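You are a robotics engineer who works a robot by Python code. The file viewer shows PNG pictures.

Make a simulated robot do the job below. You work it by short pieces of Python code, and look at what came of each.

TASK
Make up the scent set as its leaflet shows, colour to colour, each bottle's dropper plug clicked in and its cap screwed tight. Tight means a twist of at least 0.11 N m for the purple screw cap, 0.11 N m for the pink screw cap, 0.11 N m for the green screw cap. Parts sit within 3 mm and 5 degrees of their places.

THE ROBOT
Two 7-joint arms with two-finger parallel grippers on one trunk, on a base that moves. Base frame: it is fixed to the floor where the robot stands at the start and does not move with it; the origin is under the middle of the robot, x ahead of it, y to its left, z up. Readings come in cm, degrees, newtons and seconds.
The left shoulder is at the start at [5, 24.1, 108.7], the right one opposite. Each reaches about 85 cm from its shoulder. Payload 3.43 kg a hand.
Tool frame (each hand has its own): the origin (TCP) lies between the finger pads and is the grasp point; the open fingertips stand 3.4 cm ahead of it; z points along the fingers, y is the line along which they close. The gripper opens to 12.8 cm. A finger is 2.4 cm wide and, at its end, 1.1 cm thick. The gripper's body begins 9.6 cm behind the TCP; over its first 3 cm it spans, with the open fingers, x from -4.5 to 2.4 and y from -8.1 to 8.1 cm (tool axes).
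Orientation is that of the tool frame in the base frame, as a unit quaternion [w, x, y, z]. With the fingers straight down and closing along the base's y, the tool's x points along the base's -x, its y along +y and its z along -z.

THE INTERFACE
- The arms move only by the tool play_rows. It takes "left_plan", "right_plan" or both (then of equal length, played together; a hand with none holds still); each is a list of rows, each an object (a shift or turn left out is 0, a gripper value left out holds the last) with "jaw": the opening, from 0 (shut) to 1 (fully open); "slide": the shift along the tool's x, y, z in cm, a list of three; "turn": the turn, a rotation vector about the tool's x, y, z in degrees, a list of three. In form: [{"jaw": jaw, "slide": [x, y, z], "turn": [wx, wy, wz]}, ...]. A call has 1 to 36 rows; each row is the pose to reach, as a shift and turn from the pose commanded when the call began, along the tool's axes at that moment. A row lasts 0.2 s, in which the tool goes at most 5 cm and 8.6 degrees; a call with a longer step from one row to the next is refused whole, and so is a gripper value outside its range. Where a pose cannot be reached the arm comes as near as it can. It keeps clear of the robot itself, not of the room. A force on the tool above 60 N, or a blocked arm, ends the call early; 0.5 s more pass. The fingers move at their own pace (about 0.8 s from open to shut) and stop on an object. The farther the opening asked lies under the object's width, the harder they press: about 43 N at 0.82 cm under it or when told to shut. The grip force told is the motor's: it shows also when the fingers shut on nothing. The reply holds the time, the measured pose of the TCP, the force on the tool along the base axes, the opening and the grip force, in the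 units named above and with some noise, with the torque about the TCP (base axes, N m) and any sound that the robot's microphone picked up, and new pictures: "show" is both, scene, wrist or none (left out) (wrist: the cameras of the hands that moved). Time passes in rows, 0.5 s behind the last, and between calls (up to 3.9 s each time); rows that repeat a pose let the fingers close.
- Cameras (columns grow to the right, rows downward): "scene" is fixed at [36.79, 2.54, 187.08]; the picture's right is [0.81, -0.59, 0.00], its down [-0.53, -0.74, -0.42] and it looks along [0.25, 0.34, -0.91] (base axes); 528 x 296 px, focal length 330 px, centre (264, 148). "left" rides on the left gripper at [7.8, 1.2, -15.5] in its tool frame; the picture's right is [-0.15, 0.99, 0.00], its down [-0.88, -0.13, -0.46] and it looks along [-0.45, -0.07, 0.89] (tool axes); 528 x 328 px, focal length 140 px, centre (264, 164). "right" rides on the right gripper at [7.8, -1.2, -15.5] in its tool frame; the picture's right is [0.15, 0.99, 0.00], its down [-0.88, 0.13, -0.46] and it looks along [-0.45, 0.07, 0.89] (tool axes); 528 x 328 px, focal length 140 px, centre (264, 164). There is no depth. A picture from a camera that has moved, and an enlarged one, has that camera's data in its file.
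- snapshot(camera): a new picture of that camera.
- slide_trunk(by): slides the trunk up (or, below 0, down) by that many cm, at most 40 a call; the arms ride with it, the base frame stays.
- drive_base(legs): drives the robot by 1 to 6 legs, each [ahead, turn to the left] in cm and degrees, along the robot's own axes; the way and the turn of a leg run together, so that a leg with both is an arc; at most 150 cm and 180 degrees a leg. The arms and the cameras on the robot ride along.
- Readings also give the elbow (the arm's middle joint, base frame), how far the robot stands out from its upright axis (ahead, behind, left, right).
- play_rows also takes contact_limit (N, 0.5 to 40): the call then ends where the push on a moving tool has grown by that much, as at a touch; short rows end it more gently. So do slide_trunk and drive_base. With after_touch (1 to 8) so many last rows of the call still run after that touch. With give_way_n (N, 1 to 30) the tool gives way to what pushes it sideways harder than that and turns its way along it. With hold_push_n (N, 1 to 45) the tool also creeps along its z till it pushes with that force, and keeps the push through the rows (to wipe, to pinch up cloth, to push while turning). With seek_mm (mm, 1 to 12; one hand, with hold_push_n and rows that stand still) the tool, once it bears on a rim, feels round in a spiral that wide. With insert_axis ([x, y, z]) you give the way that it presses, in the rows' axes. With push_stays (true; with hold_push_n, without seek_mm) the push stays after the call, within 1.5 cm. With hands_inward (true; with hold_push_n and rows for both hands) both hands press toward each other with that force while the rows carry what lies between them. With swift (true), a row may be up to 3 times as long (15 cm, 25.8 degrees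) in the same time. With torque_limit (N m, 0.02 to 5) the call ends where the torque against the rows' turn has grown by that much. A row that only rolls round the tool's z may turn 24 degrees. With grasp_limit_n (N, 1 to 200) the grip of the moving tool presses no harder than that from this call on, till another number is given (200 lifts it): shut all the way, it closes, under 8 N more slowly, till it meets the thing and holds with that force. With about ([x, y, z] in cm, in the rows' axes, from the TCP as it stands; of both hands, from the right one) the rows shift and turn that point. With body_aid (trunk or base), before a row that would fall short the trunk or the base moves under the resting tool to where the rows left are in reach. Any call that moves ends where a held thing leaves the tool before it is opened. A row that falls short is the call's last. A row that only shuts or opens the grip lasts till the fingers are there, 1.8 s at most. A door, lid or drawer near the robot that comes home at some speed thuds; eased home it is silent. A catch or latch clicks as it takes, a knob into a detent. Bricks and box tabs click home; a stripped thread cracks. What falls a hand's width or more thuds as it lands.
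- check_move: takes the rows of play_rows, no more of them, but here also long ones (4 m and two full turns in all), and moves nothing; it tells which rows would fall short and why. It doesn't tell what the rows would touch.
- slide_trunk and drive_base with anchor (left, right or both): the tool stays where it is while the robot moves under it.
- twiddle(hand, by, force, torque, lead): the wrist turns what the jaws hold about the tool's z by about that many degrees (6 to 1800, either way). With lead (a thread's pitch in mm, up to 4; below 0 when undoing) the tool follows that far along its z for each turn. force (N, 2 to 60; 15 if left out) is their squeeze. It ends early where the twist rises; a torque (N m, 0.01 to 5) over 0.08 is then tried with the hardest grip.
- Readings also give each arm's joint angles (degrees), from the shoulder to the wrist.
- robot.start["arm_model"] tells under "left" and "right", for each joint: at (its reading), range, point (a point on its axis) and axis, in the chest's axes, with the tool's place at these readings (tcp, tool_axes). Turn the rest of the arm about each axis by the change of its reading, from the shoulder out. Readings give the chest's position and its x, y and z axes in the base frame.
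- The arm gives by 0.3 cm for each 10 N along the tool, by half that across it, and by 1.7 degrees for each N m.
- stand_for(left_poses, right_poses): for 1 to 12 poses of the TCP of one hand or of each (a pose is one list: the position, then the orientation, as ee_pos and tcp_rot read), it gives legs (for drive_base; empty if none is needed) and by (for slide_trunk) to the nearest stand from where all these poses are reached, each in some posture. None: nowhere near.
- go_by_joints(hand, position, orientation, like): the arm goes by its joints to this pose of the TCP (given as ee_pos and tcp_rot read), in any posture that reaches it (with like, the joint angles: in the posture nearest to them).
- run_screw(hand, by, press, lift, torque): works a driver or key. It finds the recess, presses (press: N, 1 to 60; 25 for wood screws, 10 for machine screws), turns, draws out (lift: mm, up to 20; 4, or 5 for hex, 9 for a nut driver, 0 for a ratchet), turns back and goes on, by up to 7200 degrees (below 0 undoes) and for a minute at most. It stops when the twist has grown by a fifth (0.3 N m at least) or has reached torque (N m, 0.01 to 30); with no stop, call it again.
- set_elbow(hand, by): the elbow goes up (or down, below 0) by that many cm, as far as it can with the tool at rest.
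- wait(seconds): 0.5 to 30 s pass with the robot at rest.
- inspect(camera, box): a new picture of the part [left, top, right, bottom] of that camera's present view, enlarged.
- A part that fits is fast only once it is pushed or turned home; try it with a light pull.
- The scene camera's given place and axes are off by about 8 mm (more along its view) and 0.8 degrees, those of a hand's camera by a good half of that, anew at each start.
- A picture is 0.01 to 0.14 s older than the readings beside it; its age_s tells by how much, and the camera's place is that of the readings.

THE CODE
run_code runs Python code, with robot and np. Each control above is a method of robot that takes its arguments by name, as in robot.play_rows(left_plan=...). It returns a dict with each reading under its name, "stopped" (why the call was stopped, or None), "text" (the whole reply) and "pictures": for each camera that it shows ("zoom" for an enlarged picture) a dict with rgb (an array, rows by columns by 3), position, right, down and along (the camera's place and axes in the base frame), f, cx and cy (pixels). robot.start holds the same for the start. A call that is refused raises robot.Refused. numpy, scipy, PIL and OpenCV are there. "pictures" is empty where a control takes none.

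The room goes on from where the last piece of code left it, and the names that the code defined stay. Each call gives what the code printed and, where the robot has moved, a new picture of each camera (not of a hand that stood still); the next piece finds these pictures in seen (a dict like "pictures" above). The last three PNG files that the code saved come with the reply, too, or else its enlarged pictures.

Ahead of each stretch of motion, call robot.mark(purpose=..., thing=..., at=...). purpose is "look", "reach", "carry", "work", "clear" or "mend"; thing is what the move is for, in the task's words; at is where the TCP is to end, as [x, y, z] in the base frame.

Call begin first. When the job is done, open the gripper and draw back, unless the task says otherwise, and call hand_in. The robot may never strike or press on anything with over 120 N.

Request:
begin()

```text
The code runs in /workdir/runs/start0.
clock: 0.0
left_ee_pos: [43.19, 43.86, 107.9]
left_tcp_rot: [0.0, 0.001, 1.0, 0.0]
left_ft_force: [-0.5, -0.2, -0.8]
left_torque: [-0.02, 0.0, -0.01]
left_grip_width: 12.8
left_grasp_force: 0.1
left_joint angles: [112.1, -15.2, 77.4, 81.8, 70.3, 110.3, 107.4]
left_elbow: [32.91, 18.31, 120.69]
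right_ee_pos: [36.97, 4.74, 107.94]
right_tcp_rot: [0.0, 0.0, 1.0, 0.0]
right_ft_force: [0.5, -0.6, -0.2]
right_torque: [-0.01, -0.02, 0.0]
right_grip_width: 12.81
right_grasp_force: 0.1
right_joint angles: [108.5, 0.8, -68.6, 82.0, -73.2, 113.0, -91.8]
right_elbow: [34.4, -22.71, 119.41]
trunk travel left (down, up): [-25.8, 14.3]
robot x, y, heading: [-0.17, -0.1, -0.0]
stands out: [47.7, 28.0, 52.1, 29.9]
chest position: [-0.01, -0.0, 108.75]
chest axes: [[1.0, 0.0, 0.0], [0.0, 1.0, 0.0], [0.0, 0.0, 1.0]]
at 0 s; pictures: scene, right, left
```

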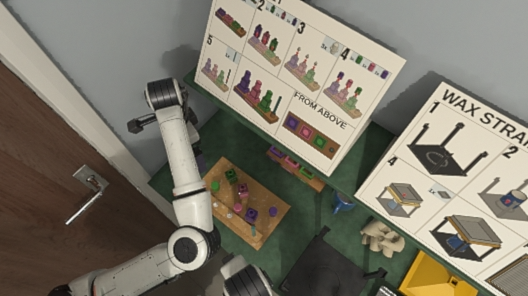

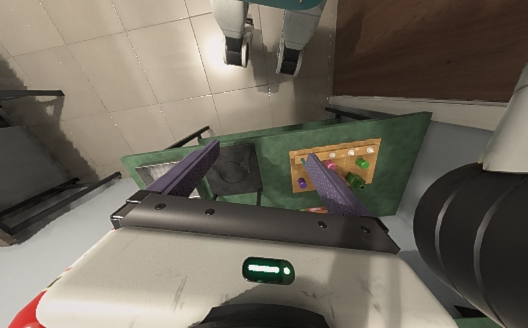

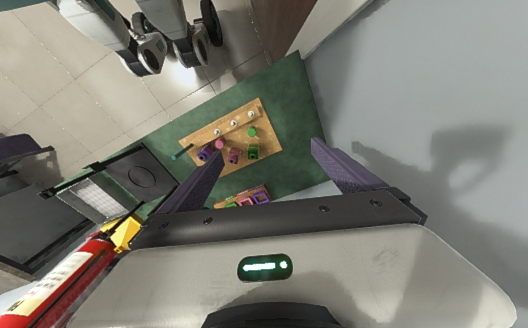

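```python
from PIL import Image
import os
print(os.getcwd())
print(robot.start.keys())
def sv(p,name,scale=1):
    im=Image.fromarray(np.asarray(p['rgb']).astype(np.uint8))
    if scale!=1: im=im.resize((int(im.width*scale),int(im.height*scale)),Image.LANCZOS)
    im.save(name); return name
Z={}
for n,box in dict(l1=[190,0,310,130],l2=[280,20,410,180],parts=[190,135,340,255]).items():
    r=robot.inspect(camera='scene',box=box)
    p=r['pictures']['zoom']; Z[n]=p
    print(n,p['rgb'].shape,{k:v for k,v in p.items() if k!='rgb'})
    sv(p,n+'.png',1.5)
```

```text
/workdir/runs/start0
dict_keys(['stopped', 'text', 'clock', 'left_ee_pos', 'left_tcp_rot', 'left_ft_force', 'left_torque', 'left_grip_width', 'left_grasp_force', 'left_joint angles', 'left_elbow', 'right_ee_pos', 'right_tcp_rot', 'right_ft_force', 'right_torque', 'right_grip_width', 'right_grasp_force', 'right_joint angles', 'right_elbow', 'trunk travel left (down, up)', 'robot x, y, heading', 'stands out', 'chest position', 'chest axes', 'pictures', 'arm_model'])
l1 (296, 528, 3) {'position': array([ 36.79,   2.54, 187.08]), 'right': array([ 0.8101, -0.5863,  0.    ]), 'down': array([-0.5322, -0.7353, -0.4197]), 'along': array([ 0.2461,  0.34  , -0.9077]), 'f': 751.6, 'cx': 295.9, 'cy': 337.0, 'age_s': 0.036}
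l2 (296, 528, 3) {'position': array([ 36.79,   2.54, 187.08]), 'right': array([ 0.8101, -0.5863,  0.    ]), 'down': array([-0.5322, -0.7353, -0.4197]), 'along': array([ 0.2461,  0.34  , -0.9077]), 'f': 610.7, 'cx': 114.2, 'cy': 236.8, 'age_s': 0.036}
parts (296, 528, 3) {'position': array([ 36.79,   2.54, 187.08]), 'right': array([ 0.8101, -0.5863,  0.    ]), 'down': array([-0.5322, -0.7353, -0.4197]), 'along': array([ 0.2461,  0.34  , -0.9077]), 'f': 814.2, 'cx': 261.5, 'cy': 32.1, 'age_s': 0.036}
at 0 s; pictures: l1.png, l2.png, parts.png
```

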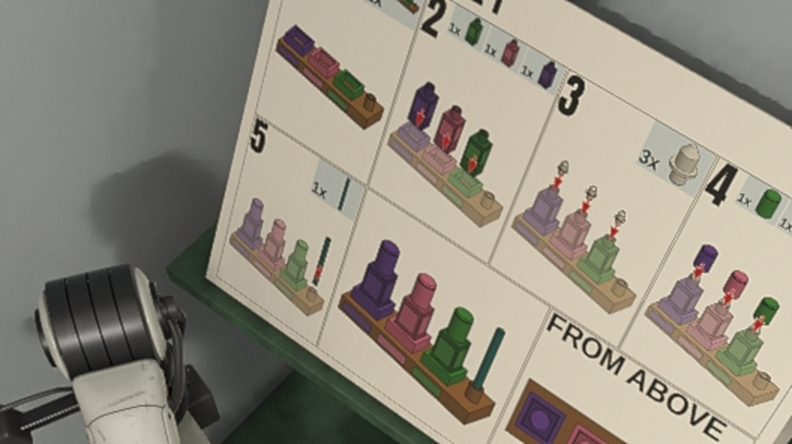

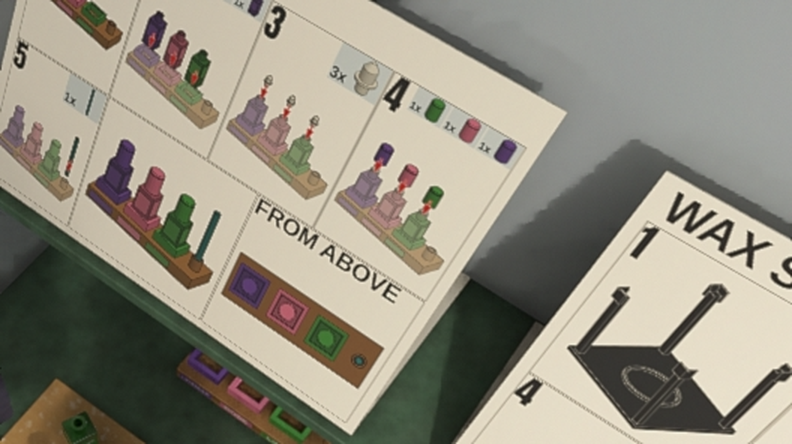

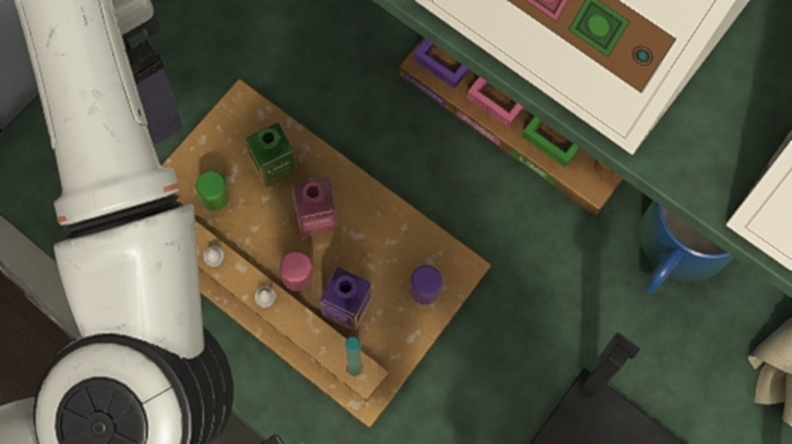

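```python
def zoom(cam,box,name,scale=2):
    r=robot.inspect(camera=cam,box=box)
    p=r['pictures']['zoom']; Z[name]=p
    sv(p,name+'.png',scale); return p
zoom('scene',[200,150,300,206],'a')
zoom('scene',[200,196,300,252],'b')
zoom('scene',[250,140,350,196],'c')
print(robot.start['arm_model'])
for k,p in robot.start['pictures'].items(): print(k,{a:b for a,b in p.items() if a!='rgb'})
```

```text
{'left': {'at': [112.08, -15.17, 77.43, 81.8, 70.27, 110.27, 107.41], 'range': [[-66.0, 170.0], [-23.0, 147.0], [-147.0, 147.0], [2.0, 144.0], [-164.0, 164.0], [-115.0, 115.0], [-172.0, 172.0]], 'point': [[5.0, 17.68, 0.0], [5.0, 24.12, 0.0], [13.32, 21.68, 3.37], [33.03, 17.89, 11.84], [37.46, 25.69, 15.8], [43.19, 43.95, 22.87], [43.19, 43.95, 17.37]], 'axis': [[0.0, -1.0, 0.0], [-0.3759, 0.0, 0.9266], [-0.8944, 0.2617, -0.3628], [-0.4197, -0.2101, 0.883], [-0.2809, -0.895, -0.3465], [-0.9541, 0.2994, 0.0001], [0.0001, 0.0, 1.0]], 'slides': [False, False, False, False, False, False, False], 'tcp': [43.19, 43.95, -0.73], 'tool_axes': [[-1.0, 0.0002, 0.0001], [0.0002, 1.0, 0.0], [-0.0001, 0.0, -1.0]]}, 'right': {'at': [108.52, 0.79, -68.56, 82.02, -73.2, 113.01, -91.81], 'range': [[-66.0, 170.0], [-23.0, 147.0], [-147.0, 147.0], [2.0, 144.0], [-164.0, 164.0], [-115.0, 115.0], [-172.0, 172.0]], 'point': [[5.0, -17.67, 0.0], [5.0, -24.11, 0.0], [13.82, -24.24, 2.95], [34.18, -22.68, 10.55], [36.37, -14.14, 14.84], [36.95, 4.63, 22.82], [36.95, 4.63, 17.32]], 'axis': [[0.0, -1.0, 0.0], [0.3177, 0.0, -0.9482], [0.9481, -0.0138, 0.3177], [-0.3005, -0.3654, 0.881], [0.0287, 0.9198, 0.3913], [-0.9995, 0.0312, 0.0001], [-0.0001, 0.0004, -1.0]], 'slides': [False, False, False, False, False, False, False], 'tcp': [36.95, 4.64, -0.78], 'tool_axes': [[-1.0, -0.0003, 0.0001], [-0.0003, 1.0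, 0.0004], [-0.0001, 0.0004, -1.0]]}}
scene {'position': array([ 36.79,   2.54, 187.08]), 'right': array([ 0.8101, -0.5863,  0.    ]), 'down': array([-0.5322, -0.7353, -0.4197]), 'along': array([ 0.2461,  0.34  , -0.9077]), 'f': 330.1, 'cx': 264.0, 'cy': 148.0, 'age_s': 0.036}
right {'position': array([ 29.22,   3.61, 123.4 ]), 'right': array([-0.1445,  0.9895,  0.0013]), 'down': array([0.8812, 0.1282, 0.455 ]), 'along': array([ 0.4501,  0.0669, -0.8904]), 'f': 139.7, 'cx': 264.0, 'cy': 164.0, 'age_s': 0.027}
left {'position': array([ 35.54,  45.17, 123.56]), 'right': array([ 1.461e-01,  9.893e-01, -1.000e-04]), 'down': array([ 0.8808, -0.13  ,  0.4554]), 'along': array([ 0.4505, -0.0666, -0.8903]), 'f': 139.7, 'cx': 264.0, 'cy': 164.0, 'age_s': 0.044}
at 0 s; pictures: a.png, b.png, c.png
```

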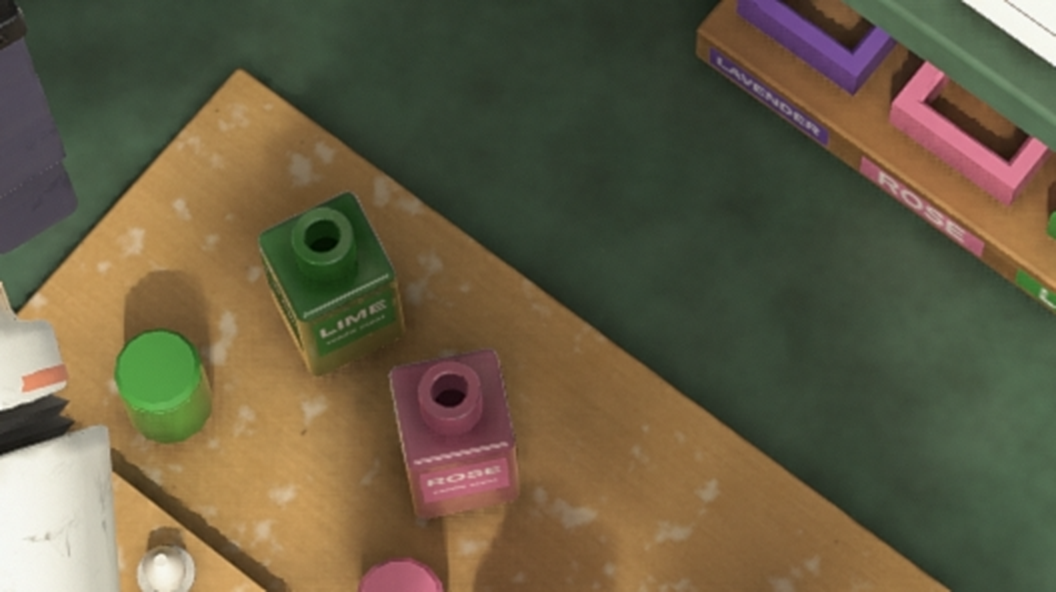

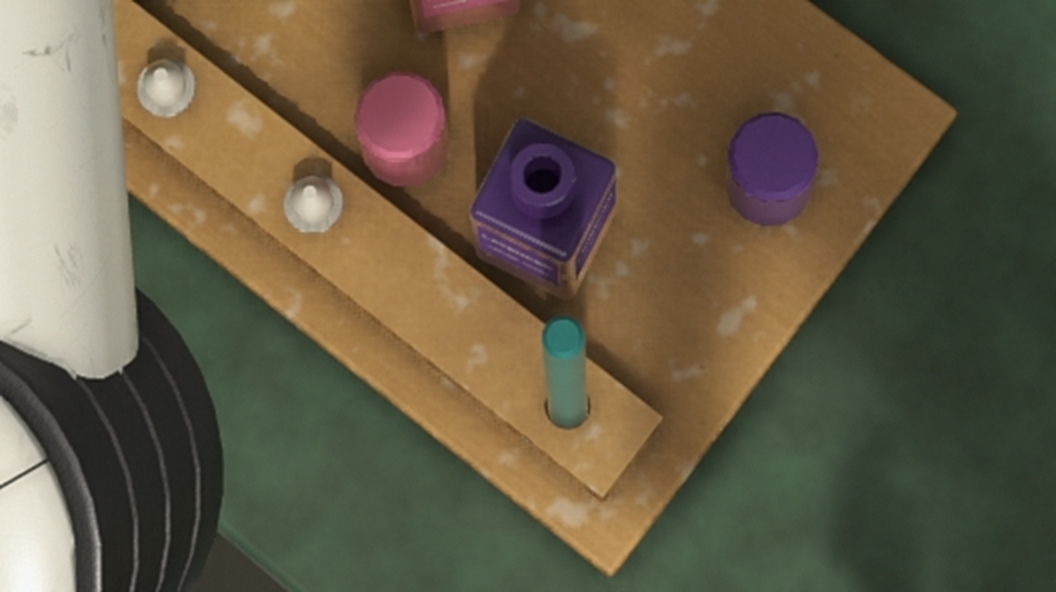

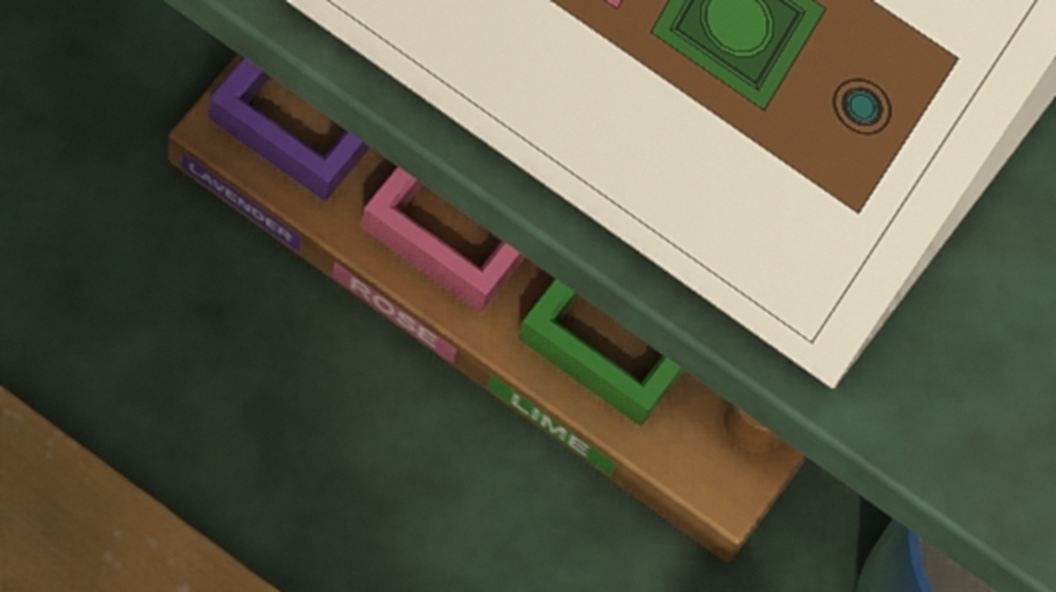

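```python
zoom('left',[160,90,300,180],'d')
zoom('left',[190,160,300,230],'e')
zoom('right',[275,130,395,215],'f')
```

```text
at 0 s; pictures: d.png, e.png, f.png
```

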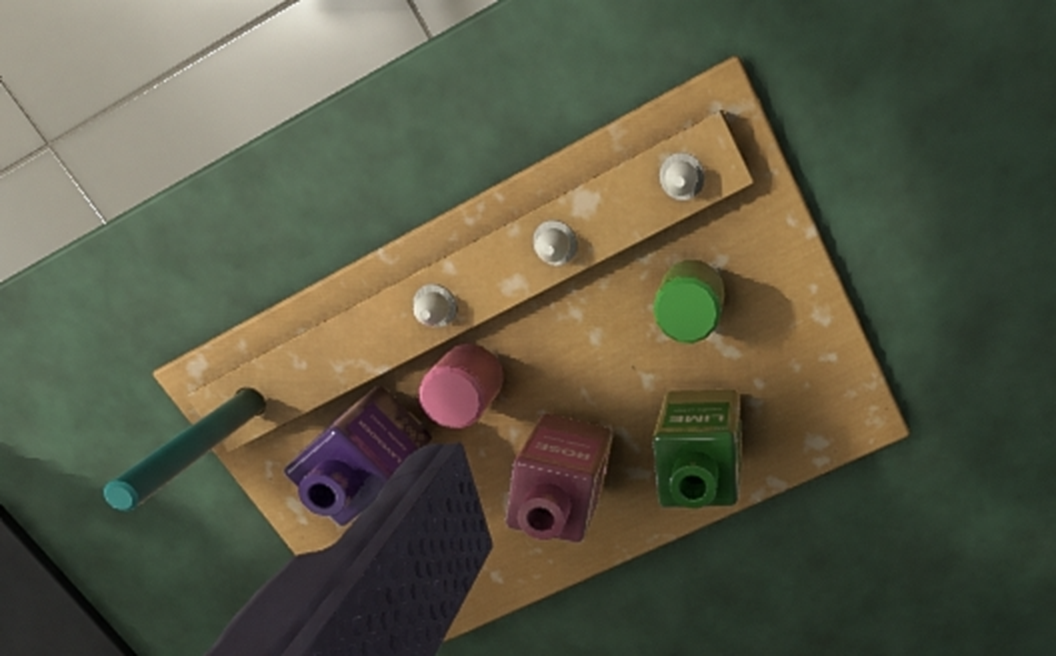

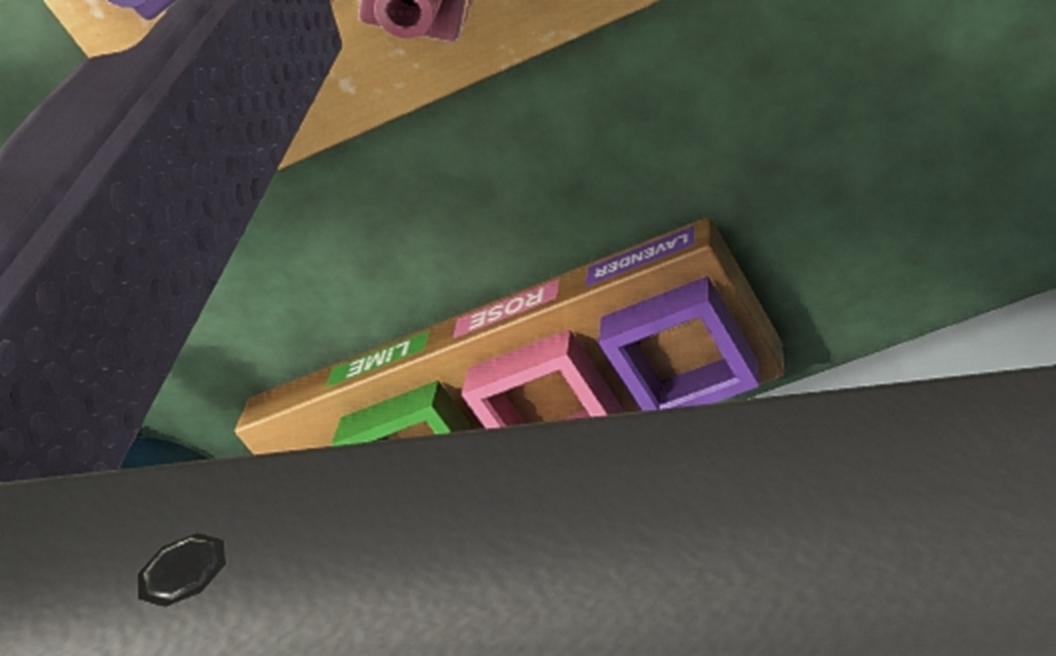

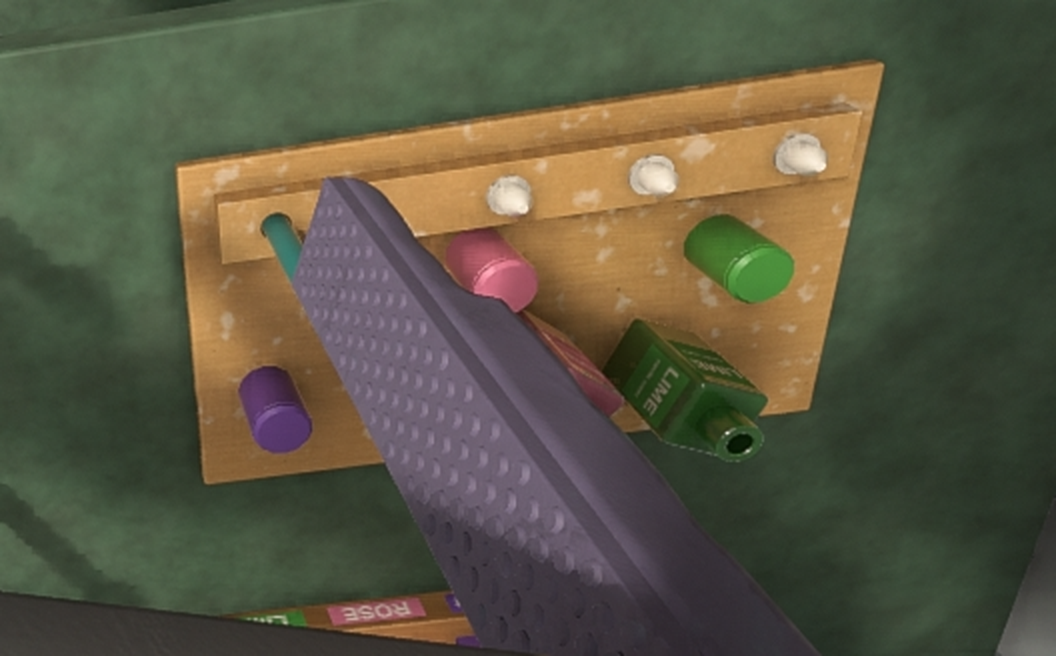

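```python
zoom('scene',[200,0,300,62],'g')
zoom('scene',[275,25,395,115],'h')
zoom('scene',[195,50,305,130],'i')
```

```text
at 0 s; pictures: g.png, h.png, i.png
```

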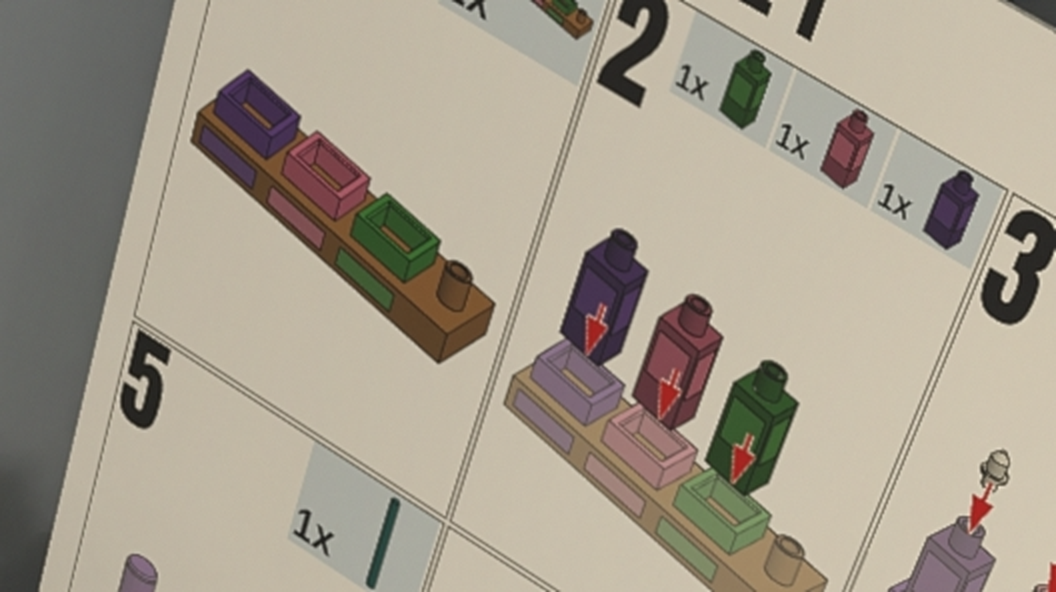

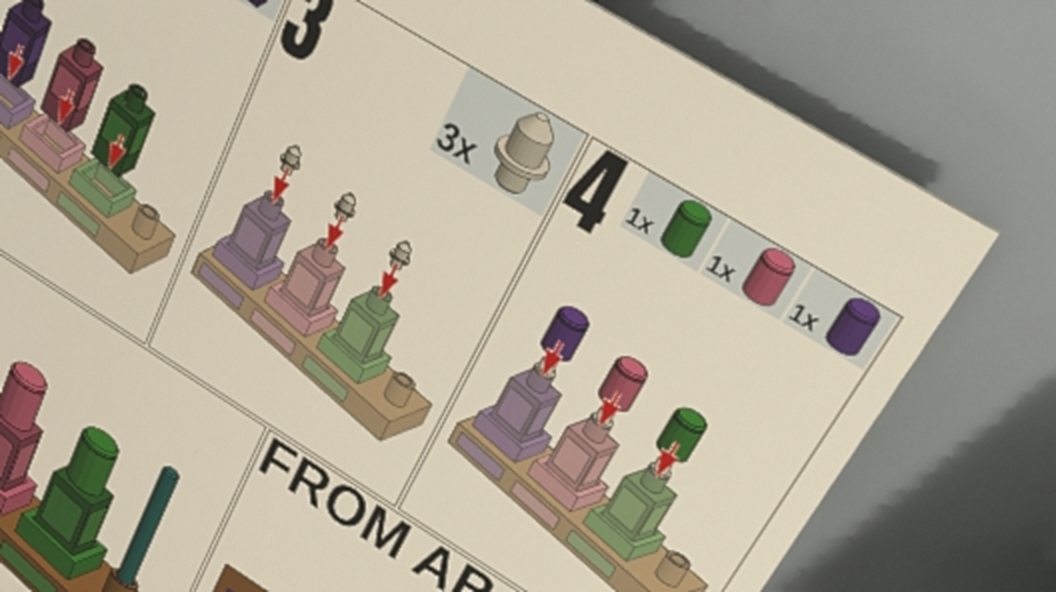

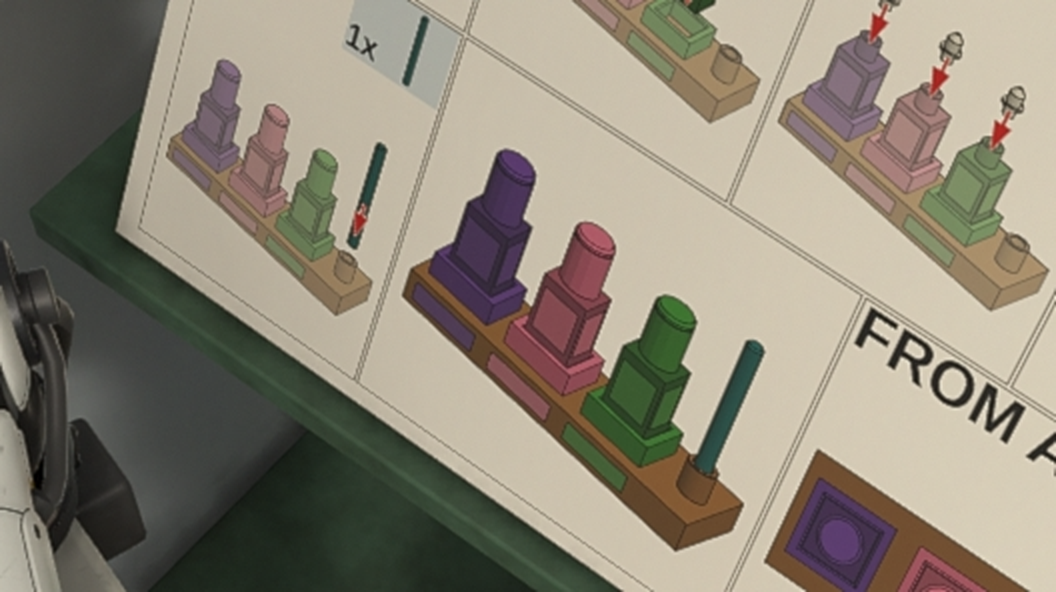

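```python
from scipy.spatial.transform import Rotation as R
from scipy.optimize import least_squares
np.set_printoptions(precision=2,suppress=True,linewidth=160)
def ray(p,u,v,s=2):
    d=p['right']*(u/s-p['cx'])/p['f']+p['down']*(v/s-p['cy'])/p['f']+p['along']
    return np.array(p['position'],float),d/np.linalg.norm(d)
def tri(obs):
    A=np.zeros((3,3));b=np.zeros(3);rs=[ray(Z[n] if isinstance(n,str) else n,u,v) for n,u,v in obs]
    for o,d in rs:
        M=np.eye(3)-np.outer(d,d);A+=M;b+=M@o
    x=np.linalg.solve(A,b)
    return x,[round(float(np.linalg.norm(np.cross(x-o,d))),2) for o,d in rs]
def onz(n,u,v,z,s=2):
    o,d=ray(Z[n] if isinstance(n,str) else n,u,v,s);return o+d*(z-o[2])/d[2]
def proj(p,X,s=2):
    if isinstance(p,str):p=Z[p]
    d=np.asarray(X,float)-p['position'];z=d@p['along']
    return np.stack([(d@p['right']/z*p['f']+p['cx'])*s,(d@p['down']/z*p['f']+p['cy'])*s],-1)
F=dict(
 b_fl=[('a',239,68),('d',908,434),('f',808,409)],
 b_fr=[('b',957,113),('f',205,484),('e',90,58)],
 b_nr=[('b',610,574),('d',153,375),('f',177,167)],
 b_nl=[('d',737,58),('f',883,64)],
 gneck=[('a',324,236),('d',693,485),('f',739,442)],
 pneck=[('a',450,390),('d',540,517)],
 vneck=[('b',543,173),('d',322,494)],
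 gcap=[('a',159,371),('d',688,310),('f',759,274)],
 pcap=[('b',400,114),('d',449,398)],
 vcap=[('b',772,155),('f',282,429)],
 stick=[('b',564,337),('d',120,495)],
 p1=[('d',679,182),('f',820,166)],
 p2=[('b',162,76),('d',550,249),('f',668,188)],
 p3=[('b',311,189),('d',428,311),('f',520,209)],
 st_nl=[('c',169,136),('e',712,245)],
 st_nr=[('c',735,545),('e',236,432)],
 vs_nl=[('c',210,96),('e',708,303)],
 vs_nr=[('c',327,178),('e',599,341)],
 ps_nl=[('c',364,207),('e',566,355)],
 ps_nr=[('c',484,290),('e',462,394)],
 gs_nl=[('c',522,320),('e',432,405)],
 strip_nr=[('b',603,497),('f',219,206),('d',187,398)],
 strip_fr=[('b',661,417),('f',223,264),('d',227,452)],
)
for k,o in F.items(): print(k,*tri(o))
```

```text
b_fl [52.88 48.47 79.85] [0.8, 0.34, 0.65]
b_fr [58.09 19.25 82.1 ] [1.91, 1.9, 3.63]
b_nr [44.87 15.15 79.58] [1.27, 0.73, 0.75]
b_nl [36.77 43.43 78.97] [0.08, 0.08]
gneck [50.98 39.31 86.77] [0.82, 0.37, 0.65]
pneck [50.96 33.19 87.33] [0.58, 0.58]
vneck [48.71 24.92 87.08] [0.69, 0.69]
gcap [44.98 39.98 82.77] [0.98, 0.42, 0.68]
pcap [46.64 29.68 83.63] [0.69, 0.69]
vcap [54.29 21.   85.41] [0.57, 0.57]
stick [46.21 19.99 90.88] [0.74, 0.74]
p1 [40.7  40.58 81.79] [0.09, 0.09]
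p2 [41.91 34.91 82.1 ] [1.09, 0.44, 0.74]
p3 [43.68 29.27 82.01] [1.08, 0.4, 0.82]
st_nl [65.3  40.58 81.6 ] [0.58, 0.58]
st_nr [71.9  18.93 81.21] [0.9, 0.9]
vs_nl [66.68 40.26 83.46] [0.52, 0.52]
vs_nr [68.12 35.75 83.17] [0.51, 0.51]
ps_nl [68.54 34.29 83.16] [0.6, 0.6]
ps_nr [69.96 29.76 83.08] [0.61, 0.61]
gs_nl [70.42 28.33 82.9 ] [0.68, 0.68]
strip_nr [45.88 16.99 80.81] [1.24, 0.75, 0.69]
strip_fr [48.55 17.84 80.97] [1.17, 0.74, 0.67]
at 0 s; pictures: none, as the robot has not moved
```

```python
zoom('right',[380,236,528,328],'j')
zoom('left',[0,190,220,328],'k')
zoom('scene',[120,40,400,200],'l')
```

```text
at 0 s; pictures: j.png, k.png, l.png
```

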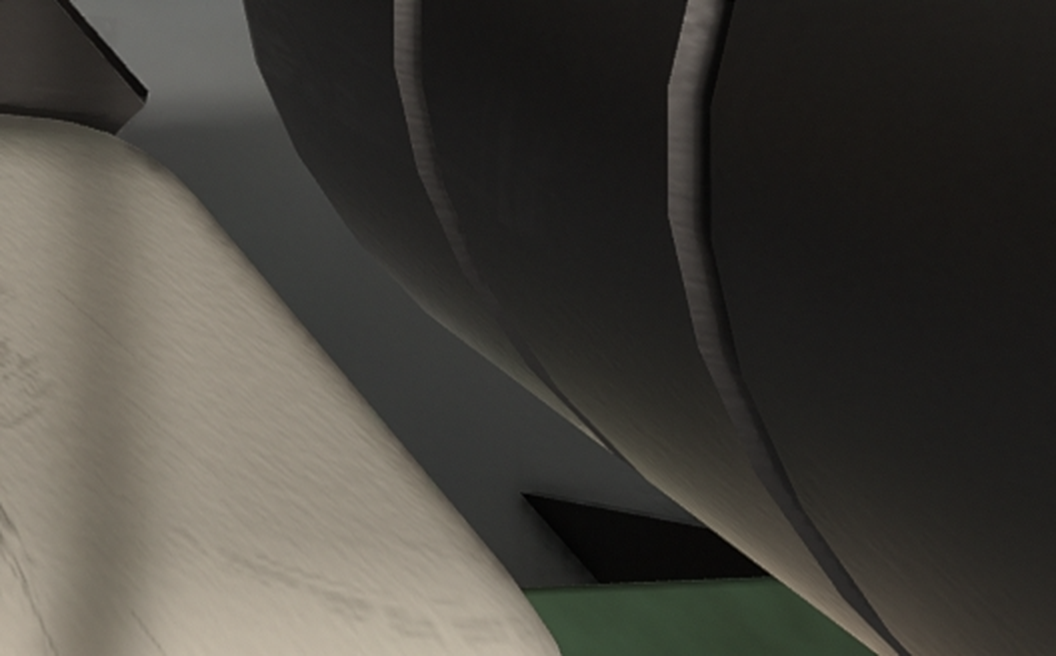

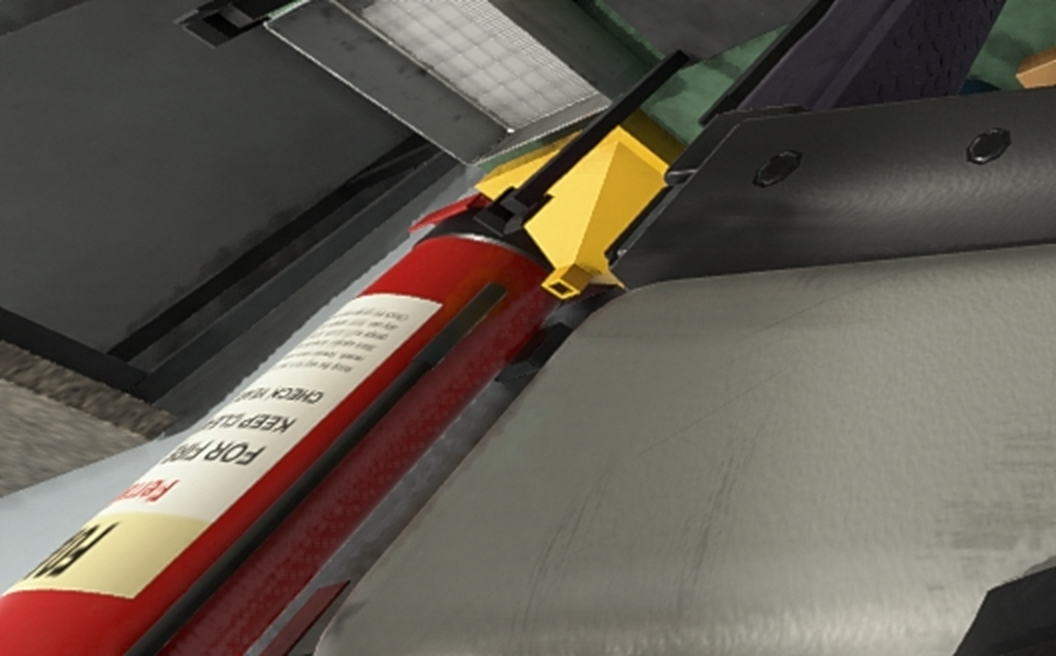

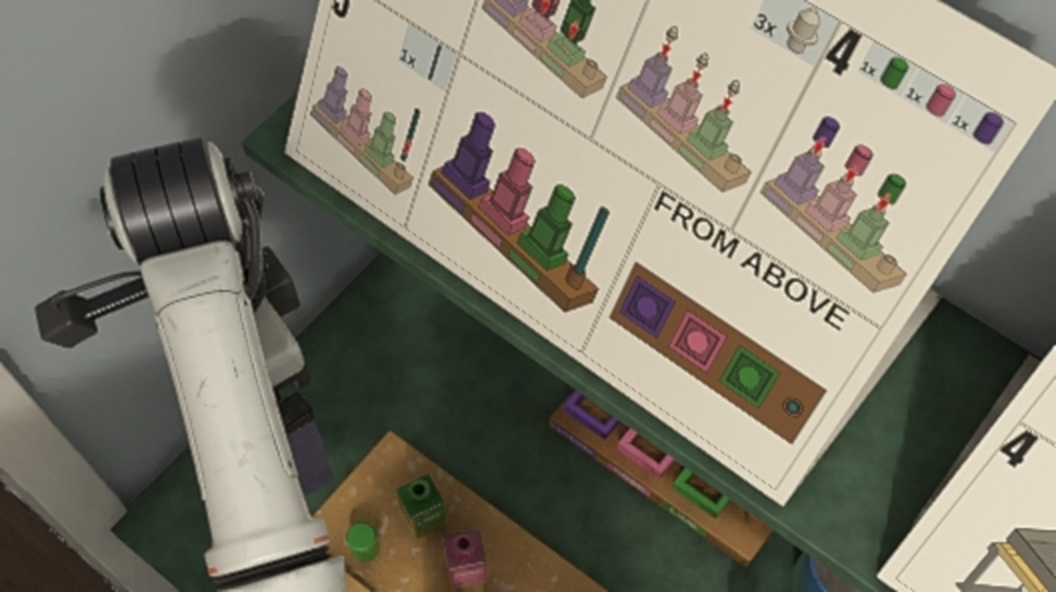

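```python
for c in ['scene','left','right']:
    Z['S'+c]=robot.start['pictures'][c]; sv(Z['S'+c],'S'+c+'.png',2)
```

```text
at 0 s; pictures: Sscene.png, Sleft.png, Sright.png
```

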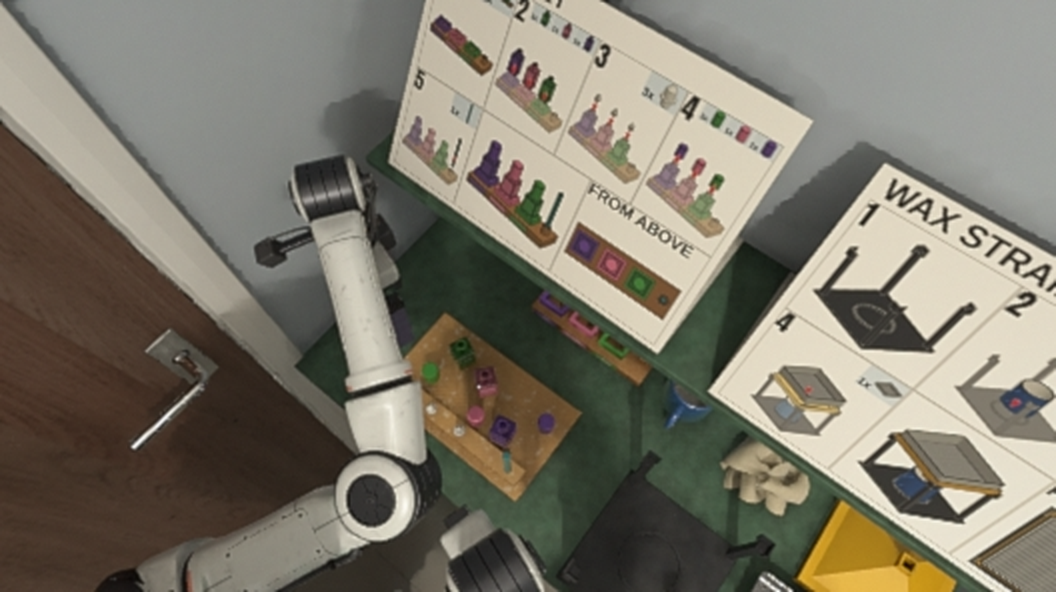

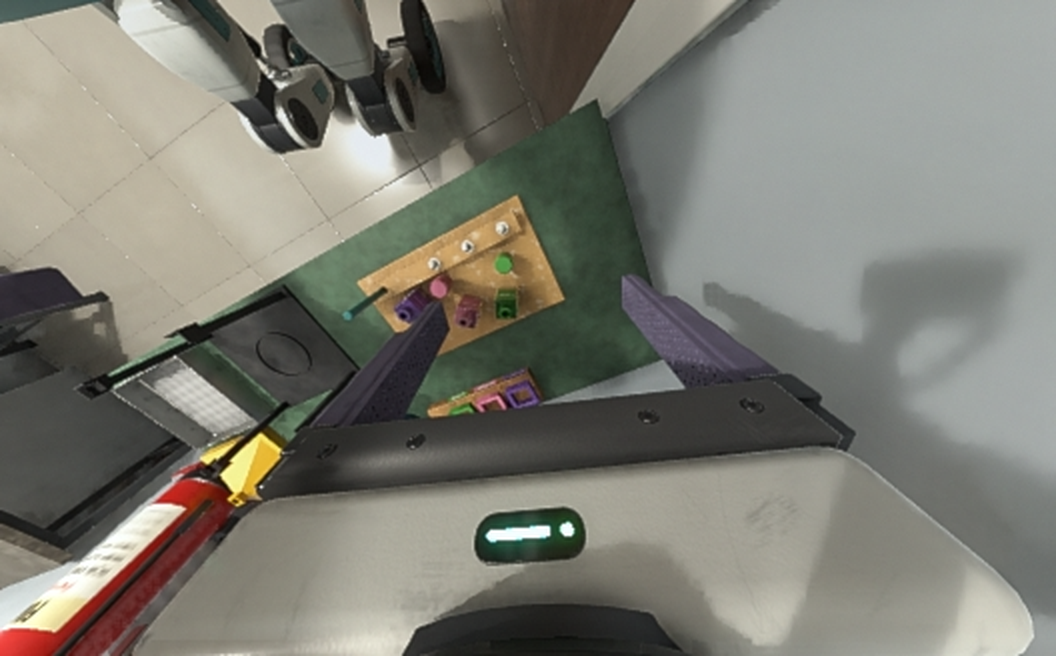

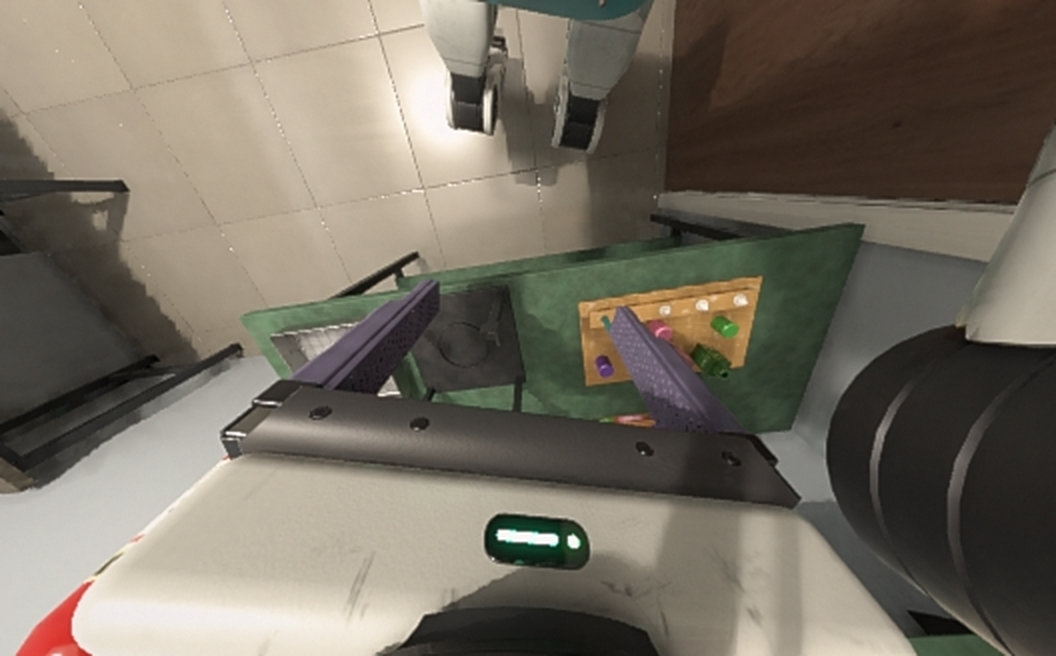

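```python
F['b_fr']=F['b_fr'][:2]
F['t_nl']=[('Sscene',297,366),('Sleft',597,100),('Sright',864,225)]
camof={}
for n in Z:
    for c in ['scene','left','right']:
        if np.linalg.norm(Z[n]['position']-robot.start['pictures'][c]['position'])<1: camof[n]=c
def corr(p,d):
    q=dict(p);M=np.stack([p['right'],p['down'],p['along']],1)
    M2=M@R.from_rotvec(np.radians(d[3:])).as_matrix()
    q['position']=p['position']+M@d[:3];q['right'],q['down'],q['along']=M2.T;return q
keys=list(F)
def res(x):
    D=dict(scene=x[:6],left=x[6:12],right=x[12:18]);out=[]
    for i,k in enumerate(keys):
        X=x[18+3*i:21+3*i]
        for n,u,v in F[k]:
            out+=list((proj(corr(Z[n],D[camof[n]]),X)-[u,v])/2.0)
    out+=list(x[:6]/[.5,.5,.8,.5,.5,.5])+list(x[6:12]/[.3,.3,.45,.3,.3,.3])+list(x[12:18]/[.3,.3,.45,.3,.3,.3])
    return np.array(out)
x0=np.concatenate([np.zeros(18)]+[tri(F[k])[0] for k in keys])
s=least_squares(res,x0,loss='soft_l1');print(s.cost,s.x[:18].reshape(3,6))
P={k:s.x[18+3*i:21+3*i] for i,k in enumerate(keys)}
for k in keys:print(k,P[k])
D0=dict(scene=s.x[:6],left=s.x[6:12],right=s.x[12:18])
C={n:corr(Z[n],D0[camof[n]]) for n in Z}
def plane(n,a,b):
    o,d1=ray(C[n],*a);_,d2=ray(C[n],*b);nn=np.cross(d1,d2);nn/=np.linalg.norm(nn);return nn,nn@o
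n2,c2=plane('j',(525,589),(770,577))
for n,u,v in [('c',168,2),('c',804,457),('c',1010,590),('i',36,232),('i',500,590)]:
    o,d=ray(C[n],u,v);print('shelf',o+d*(c2-n2@o)/(n2@d))
for n,u,v in [('Sright',790,430),('Sleft',660,360),('e',750,398),('e',1056,292),('Sright',400,280)]:print(onz(C[n],u,v,78.5))
for n in Z: print(n,Z[n]['position'],Z[n]['along']*100,Z[n]['f'])
```

```text
10.926940461921987 [[ 0.28  0.02  0.02  0.41  0.45 -1.28]
 [-0.01  0.11 -0.13  0.1  -0.06  0.05]
 [ 0.1  -0.17  0.06  0.07 -0.07 -0.07]]
b_fl [53.55 48.72 78.94]
b_fr [62.59 20.3  78.74]
b_nr [45.57 14.9  78.89]
b_nl [36.65 43.4  78.78]
gneck [51.61 39.37 86.1 ]
pneck [52.05 32.94 86.22]
vneck [49.75 24.5  86.27]
gcap [45.51 39.96 82.1 ]
pcap [47.66 29.32 82.53]
vcap [56.36 21.88 82.13]
stick [47.17 19.5  90.3 ]
p1 [40.6  40.53 81.63]
p2 [42.41 34.81 81.49]
p3 [44.26 29.14 81.45]
st_nl [66.8  40.67 80.24]
st_nr [73.4  18.63 80.46]
vs_nl [68.17 40.35 82.24]
vs_nr [69.61 35.74 82.1 ]
ps_nl [70.03 34.24 82.14]
ps_nr [71.45 29.63 82.19]
gs_nl [71.91 28.17 82.04]
strip_nr [46.57 16.75 80.12]
strip_fr [49.29 17.63 80.27]
t_nl [27.06 55.39 77.94]
shelf [ 59.19  31.2  114.44]
shelf [ 64.31  14.13 114.4 ]
shelf [ 66.09   9.25 114.32]
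shelf [ 51.1   58.   114.51]
shelf [ 56.74  36.25 114.67]
[68.27 67.89 78.5 ]
[68.95 65.89 78.5 ]
[76.7  41.01 78.5 ]
[72.73 54.81 78.5 ]
[ 45.91 -15.26  78.5 ]
l1 [ 36.79   2.54 187.08] [ 24.61  34.   -90.77] 751.6
l2 [ 36.79   2.54 187.08] [ 24.61  34.   -90.77] 610.7
parts [ 36.79   2.54 187.08] [ 24.61  34.   -90.77] 814.2
a [ 36.79   2.54 187.08] [ 24.61  34.   -90.77] 1742.9
b [ 36.79   2.54 187.08] [ 24.61  34.   -90.77] 1742.9
c [ 36.79   2.54 187.08] [ 24.61  34.   -90.77] 1742.9
d [ 35.54  45.17 123.56] [ 45.05  -6.66 -89.03] 509.2
e [ 35.54  45.17 123.56] [ 45.05  -6.66 -89.03] 654.7
f [ 29.22   3.61 123.4 ] [ 45.01   6.69 -89.04] 539.2
g [ 36.79   2.54 187.08] [ 24.61  34.   -90.77] 1575.9
h [ 36.79   2.54 187.08] [ 24.61  34.   -90.77] 1085.6
i [ 36.79   2.54 187.08] [ 24.61  34.   -90.77] 1221.3
j [ 29.22   3.61 123.4 ] [ 45.01   6.69 -89.04] 498.1
k [ 35.54  45.17 123.56] [ 45.05  -6.66 -89.03] 332.1
l [ 36.79   2.54 187.08] [ 24.61  34.   -90.77] 610.7
Sscene [ 36.79   2.54 187.08] [ 24.61  34.   -90.77] 330.1
Sleft [ 35.54  45.17 123.56] [ 45.05  -6.66 -89.03] 139.7
Sright [ 29.22   3.61 123.4 ] [ 45.01   6.69 -89.04] 139.7
at 0 s; pictures: none, as the robot has not moved
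```

```python
zoom('scene',[115,70,225,185],'m')
zoom('left',[295,125,435,225],'n')
zoom('left',[125,140,245,235],'o')
```

```text
at 0 s; pictures: m.png, n.png, o.png
```

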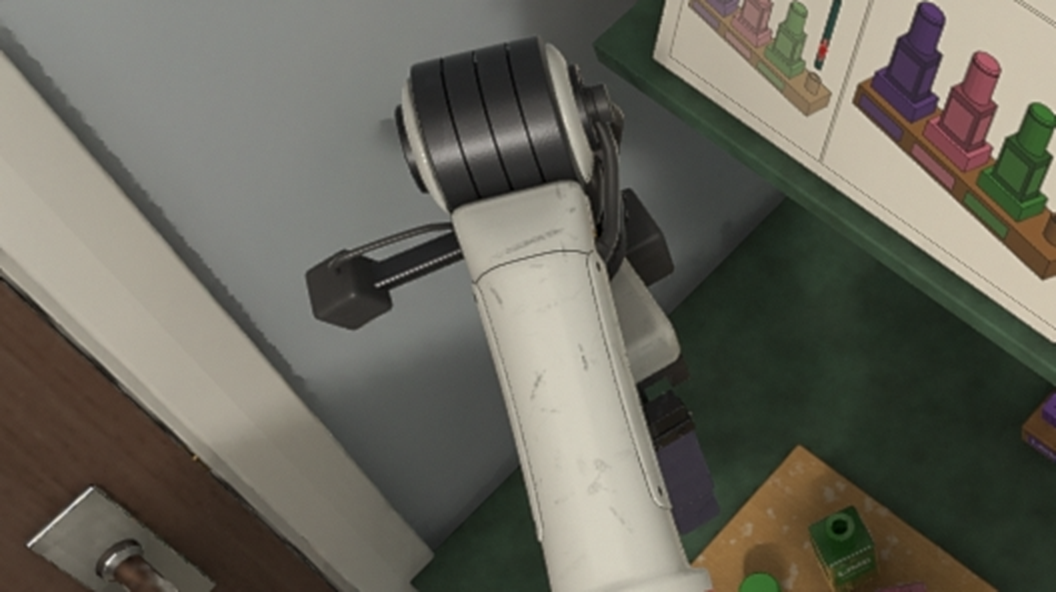

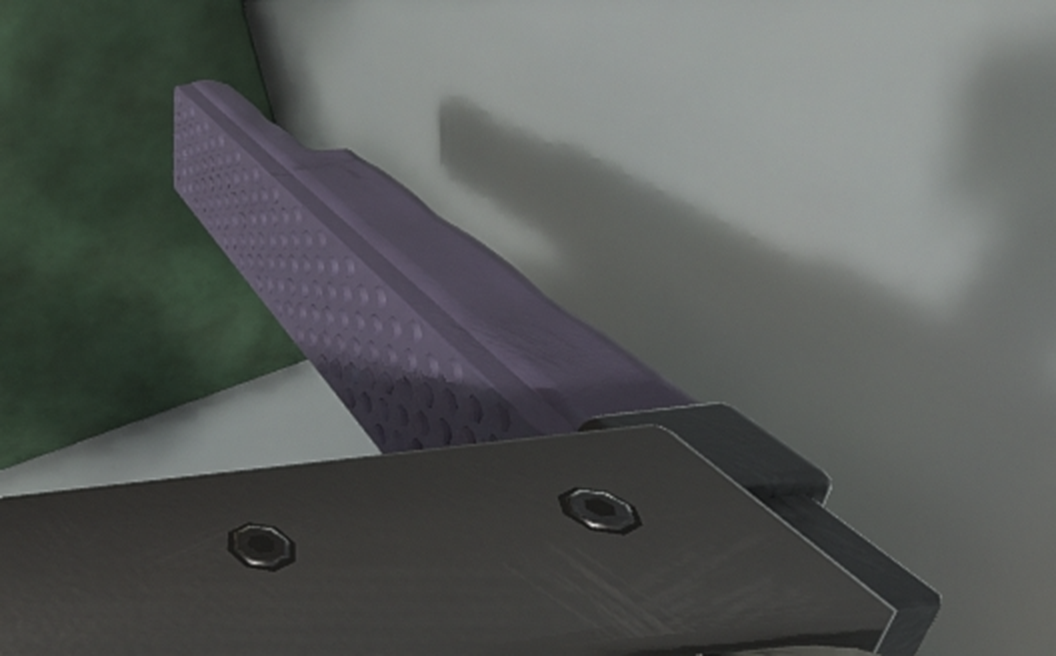

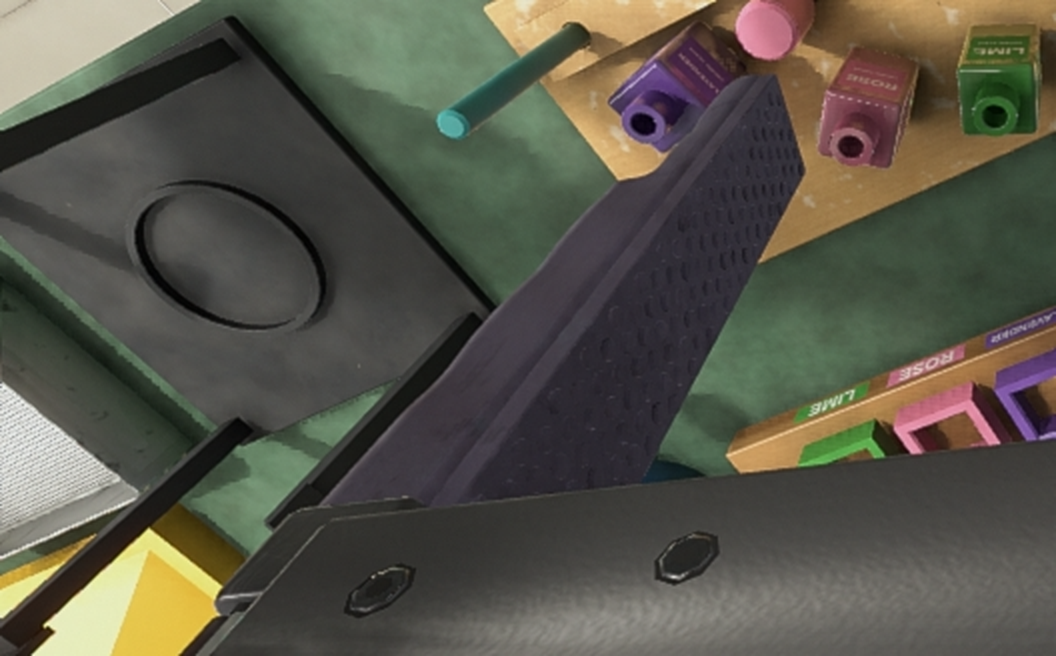

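```python
def q2R(q): return R.from_quat([q[1],q[2],q[3],q[0]]).as_matrix()
def R2q(M):
    x,y,z,w=R.from_matrix(M).as_quat();return [w,x,y,z]
st=robot.start
p0=np.array(st['left_ee_pos']);R0=q2R(st['left_tcp_rot'])
def tool_on_y(n,u,v,y):
    o,d=ray(Z[n],u,v);o=R0.T@(o-p0);d=R0.T@d;return o+d*(y-o[1])/d[1]
print('cam in tool',R0.T@(Z['n']['position']-p0))
for uv in [(175,90),(175,187),(384,452),(530,435),(300,205)]:print('n',uv,tool_on_y('n',*uv,6.4))
for uv in [(775,76),(805,172),(643,480),(455,503)]:print('o',uv,tool_on_y('o',*uv,-6.4))
def tool_on_x(n,u,v,x):
    o,d=ray(Z[n],u,v);o=R0.T@(o-p0);d=R0.T@d;return o+d*(x-o[0])/d[0]
for uv in [(218,81),(310,149),(348,150),(470,238),(570,325),(690,400)]:print('edge',uv,tool_on_x('n',*uv,1.2))
d=P['st_nl']-P['st_nr'];print(np.degrees(np.arctan2(-d[0],d[1])));d=P['b_nl']-P['b_nr'];print(np.degrees(np.arctan2(-d[0],d[1])))
A0=17.0
B=R.from_euler('z',A0,degrees=True).as_matrix()  # bench (n,t,z) -> base
for k in P:print(k,B.T@P[k])
def bz(n,u,v,z):return B.T@onz(C[n],u,v,z)
print('green top',[bz('a',*uv,84.6) for uv in [(259,238),(353,192),(397,270),(298,315)]])
print('pink top',[bz('a',*uv,84.6) for uv in [(391,369),(497,350),(511,438),(403,457)]])
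print('purple top',[bz('b',*uv,84.6) for uv in [(522,118),(616,163),(568,258),(471,209)]])
C['o']=corr(Z['o'],D0['left']);C['m']=corr(Z['m'],D0['scene'])
print('strainer',bz('o',232,15,79),bz('Sright',510,287,79),bz('Sright',525,380,79))
print('leg top',B.T@tri([(C['Sscene'],651,460),(C['o'],295,503)])[0])
print('cup',bz('parts',645/1.5*2,215/1.5*2,86),bz('parts',652/1.5*2,290/1.5*2,84))
```

```text
cam in tool [  7.65   1.29 -15.66]
n (175, 90) [1.7  6.4  1.36]
n (175, 187) [-0.3   6.4   1.31]
n (384, 452) [-0.23  6.4  -6.99]
n (530, 435) [ 1.73  6.4  -9.13]
n (300, 205) [ 1.81  6.4  -4.28]
o (775, 76) [ 0.73 -6.4   4.27]
o (805, 172) [-1.71 -6.4   4.3 ]
o (643, 480) [-1.78 -6.4  -5.26]
o (455, 503) [ 0.77 -6.4  -8.11]
edge (218, 81) [1.2  7.77 2.99]
edge (310, 149) [ 1.2   7.92 -1.09]
edge (348, 150) [ 1.2   8.44 -1.34]
edge (470, 238) [ 1.2   8.49 -4.68]
edge (570, 325) [ 1.2   8.34 -6.86]
edge (690, 400) [ 1.2   8.51 -8.31]
16.684511719769255
17.370918621048723
b_fl [65.46 30.94 78.94]
b_fr [65.79  1.11 78.74]
b_nr [47.93  0.93 78.89]
b_nl [47.74 30.79 78.78]
gneck [60.86 22.56 86.1 ]
pneck [59.41 16.28 86.22]
vneck [54.74  8.89 86.27]
gcap [55.2  24.91 82.1 ]
pcap [54.15 14.11 82.53]
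vcap [60.3   4.45 82.13]
stick [50.81  4.86 90.3 ]
p1 [50.67 26.89 81.63]
p2 [50.73 20.89 81.49]
p3 [50.85 14.93 81.45]
st_nl [75.77 19.37 80.24]
st_nr [75.64 -3.65 80.46]
vs_nl [76.99 18.65 82.24]
vs_nr [77.02 13.82 82.1 ]
ps_nl [76.98 12.27 82.14]
ps_nr [76.99  7.45 82.19]
gs_nl [77.01  5.92 82.04]
strip_nr [49.43  2.4  80.12]
strip_fr [52.29  2.45 80.27]
t_nl [42.07 45.06 77.94]
green top [array([59.93, 24.55, 84.6 ]), array([62.94, 23.25, 84.6 ]), array([61.8 , 20.49, 84.6 ]), array([58.75, 21.93, 84.6 ])]
pink top [array([59.2 , 18.54, 84.6 ]), array([61.7 , 16.37, 84.6 ]), array([59.78, 14.24, 84.6 ]), array([57.27, 16.44, 84.6 ])]
purple top [array([55.98, 10.72, 84.6 ]), array([56.65,  7.66, 84.6 ]), array([53.56,  7.  , 84.6 ]), array([52.91, 10.17, 84.6 ])]
strainer [ 42.97 -10.17  79.  ] [ 43.21 -10.19  79.  ] [ 62.44 -10.7   79.  ]
leg top [ 62.17 -11.94  92.86]
cup [75.64 -7.39 86.  ] [ 71.18 -11.49  84.  ]
at 0 s; pictures: none, as the robot has not moved
```

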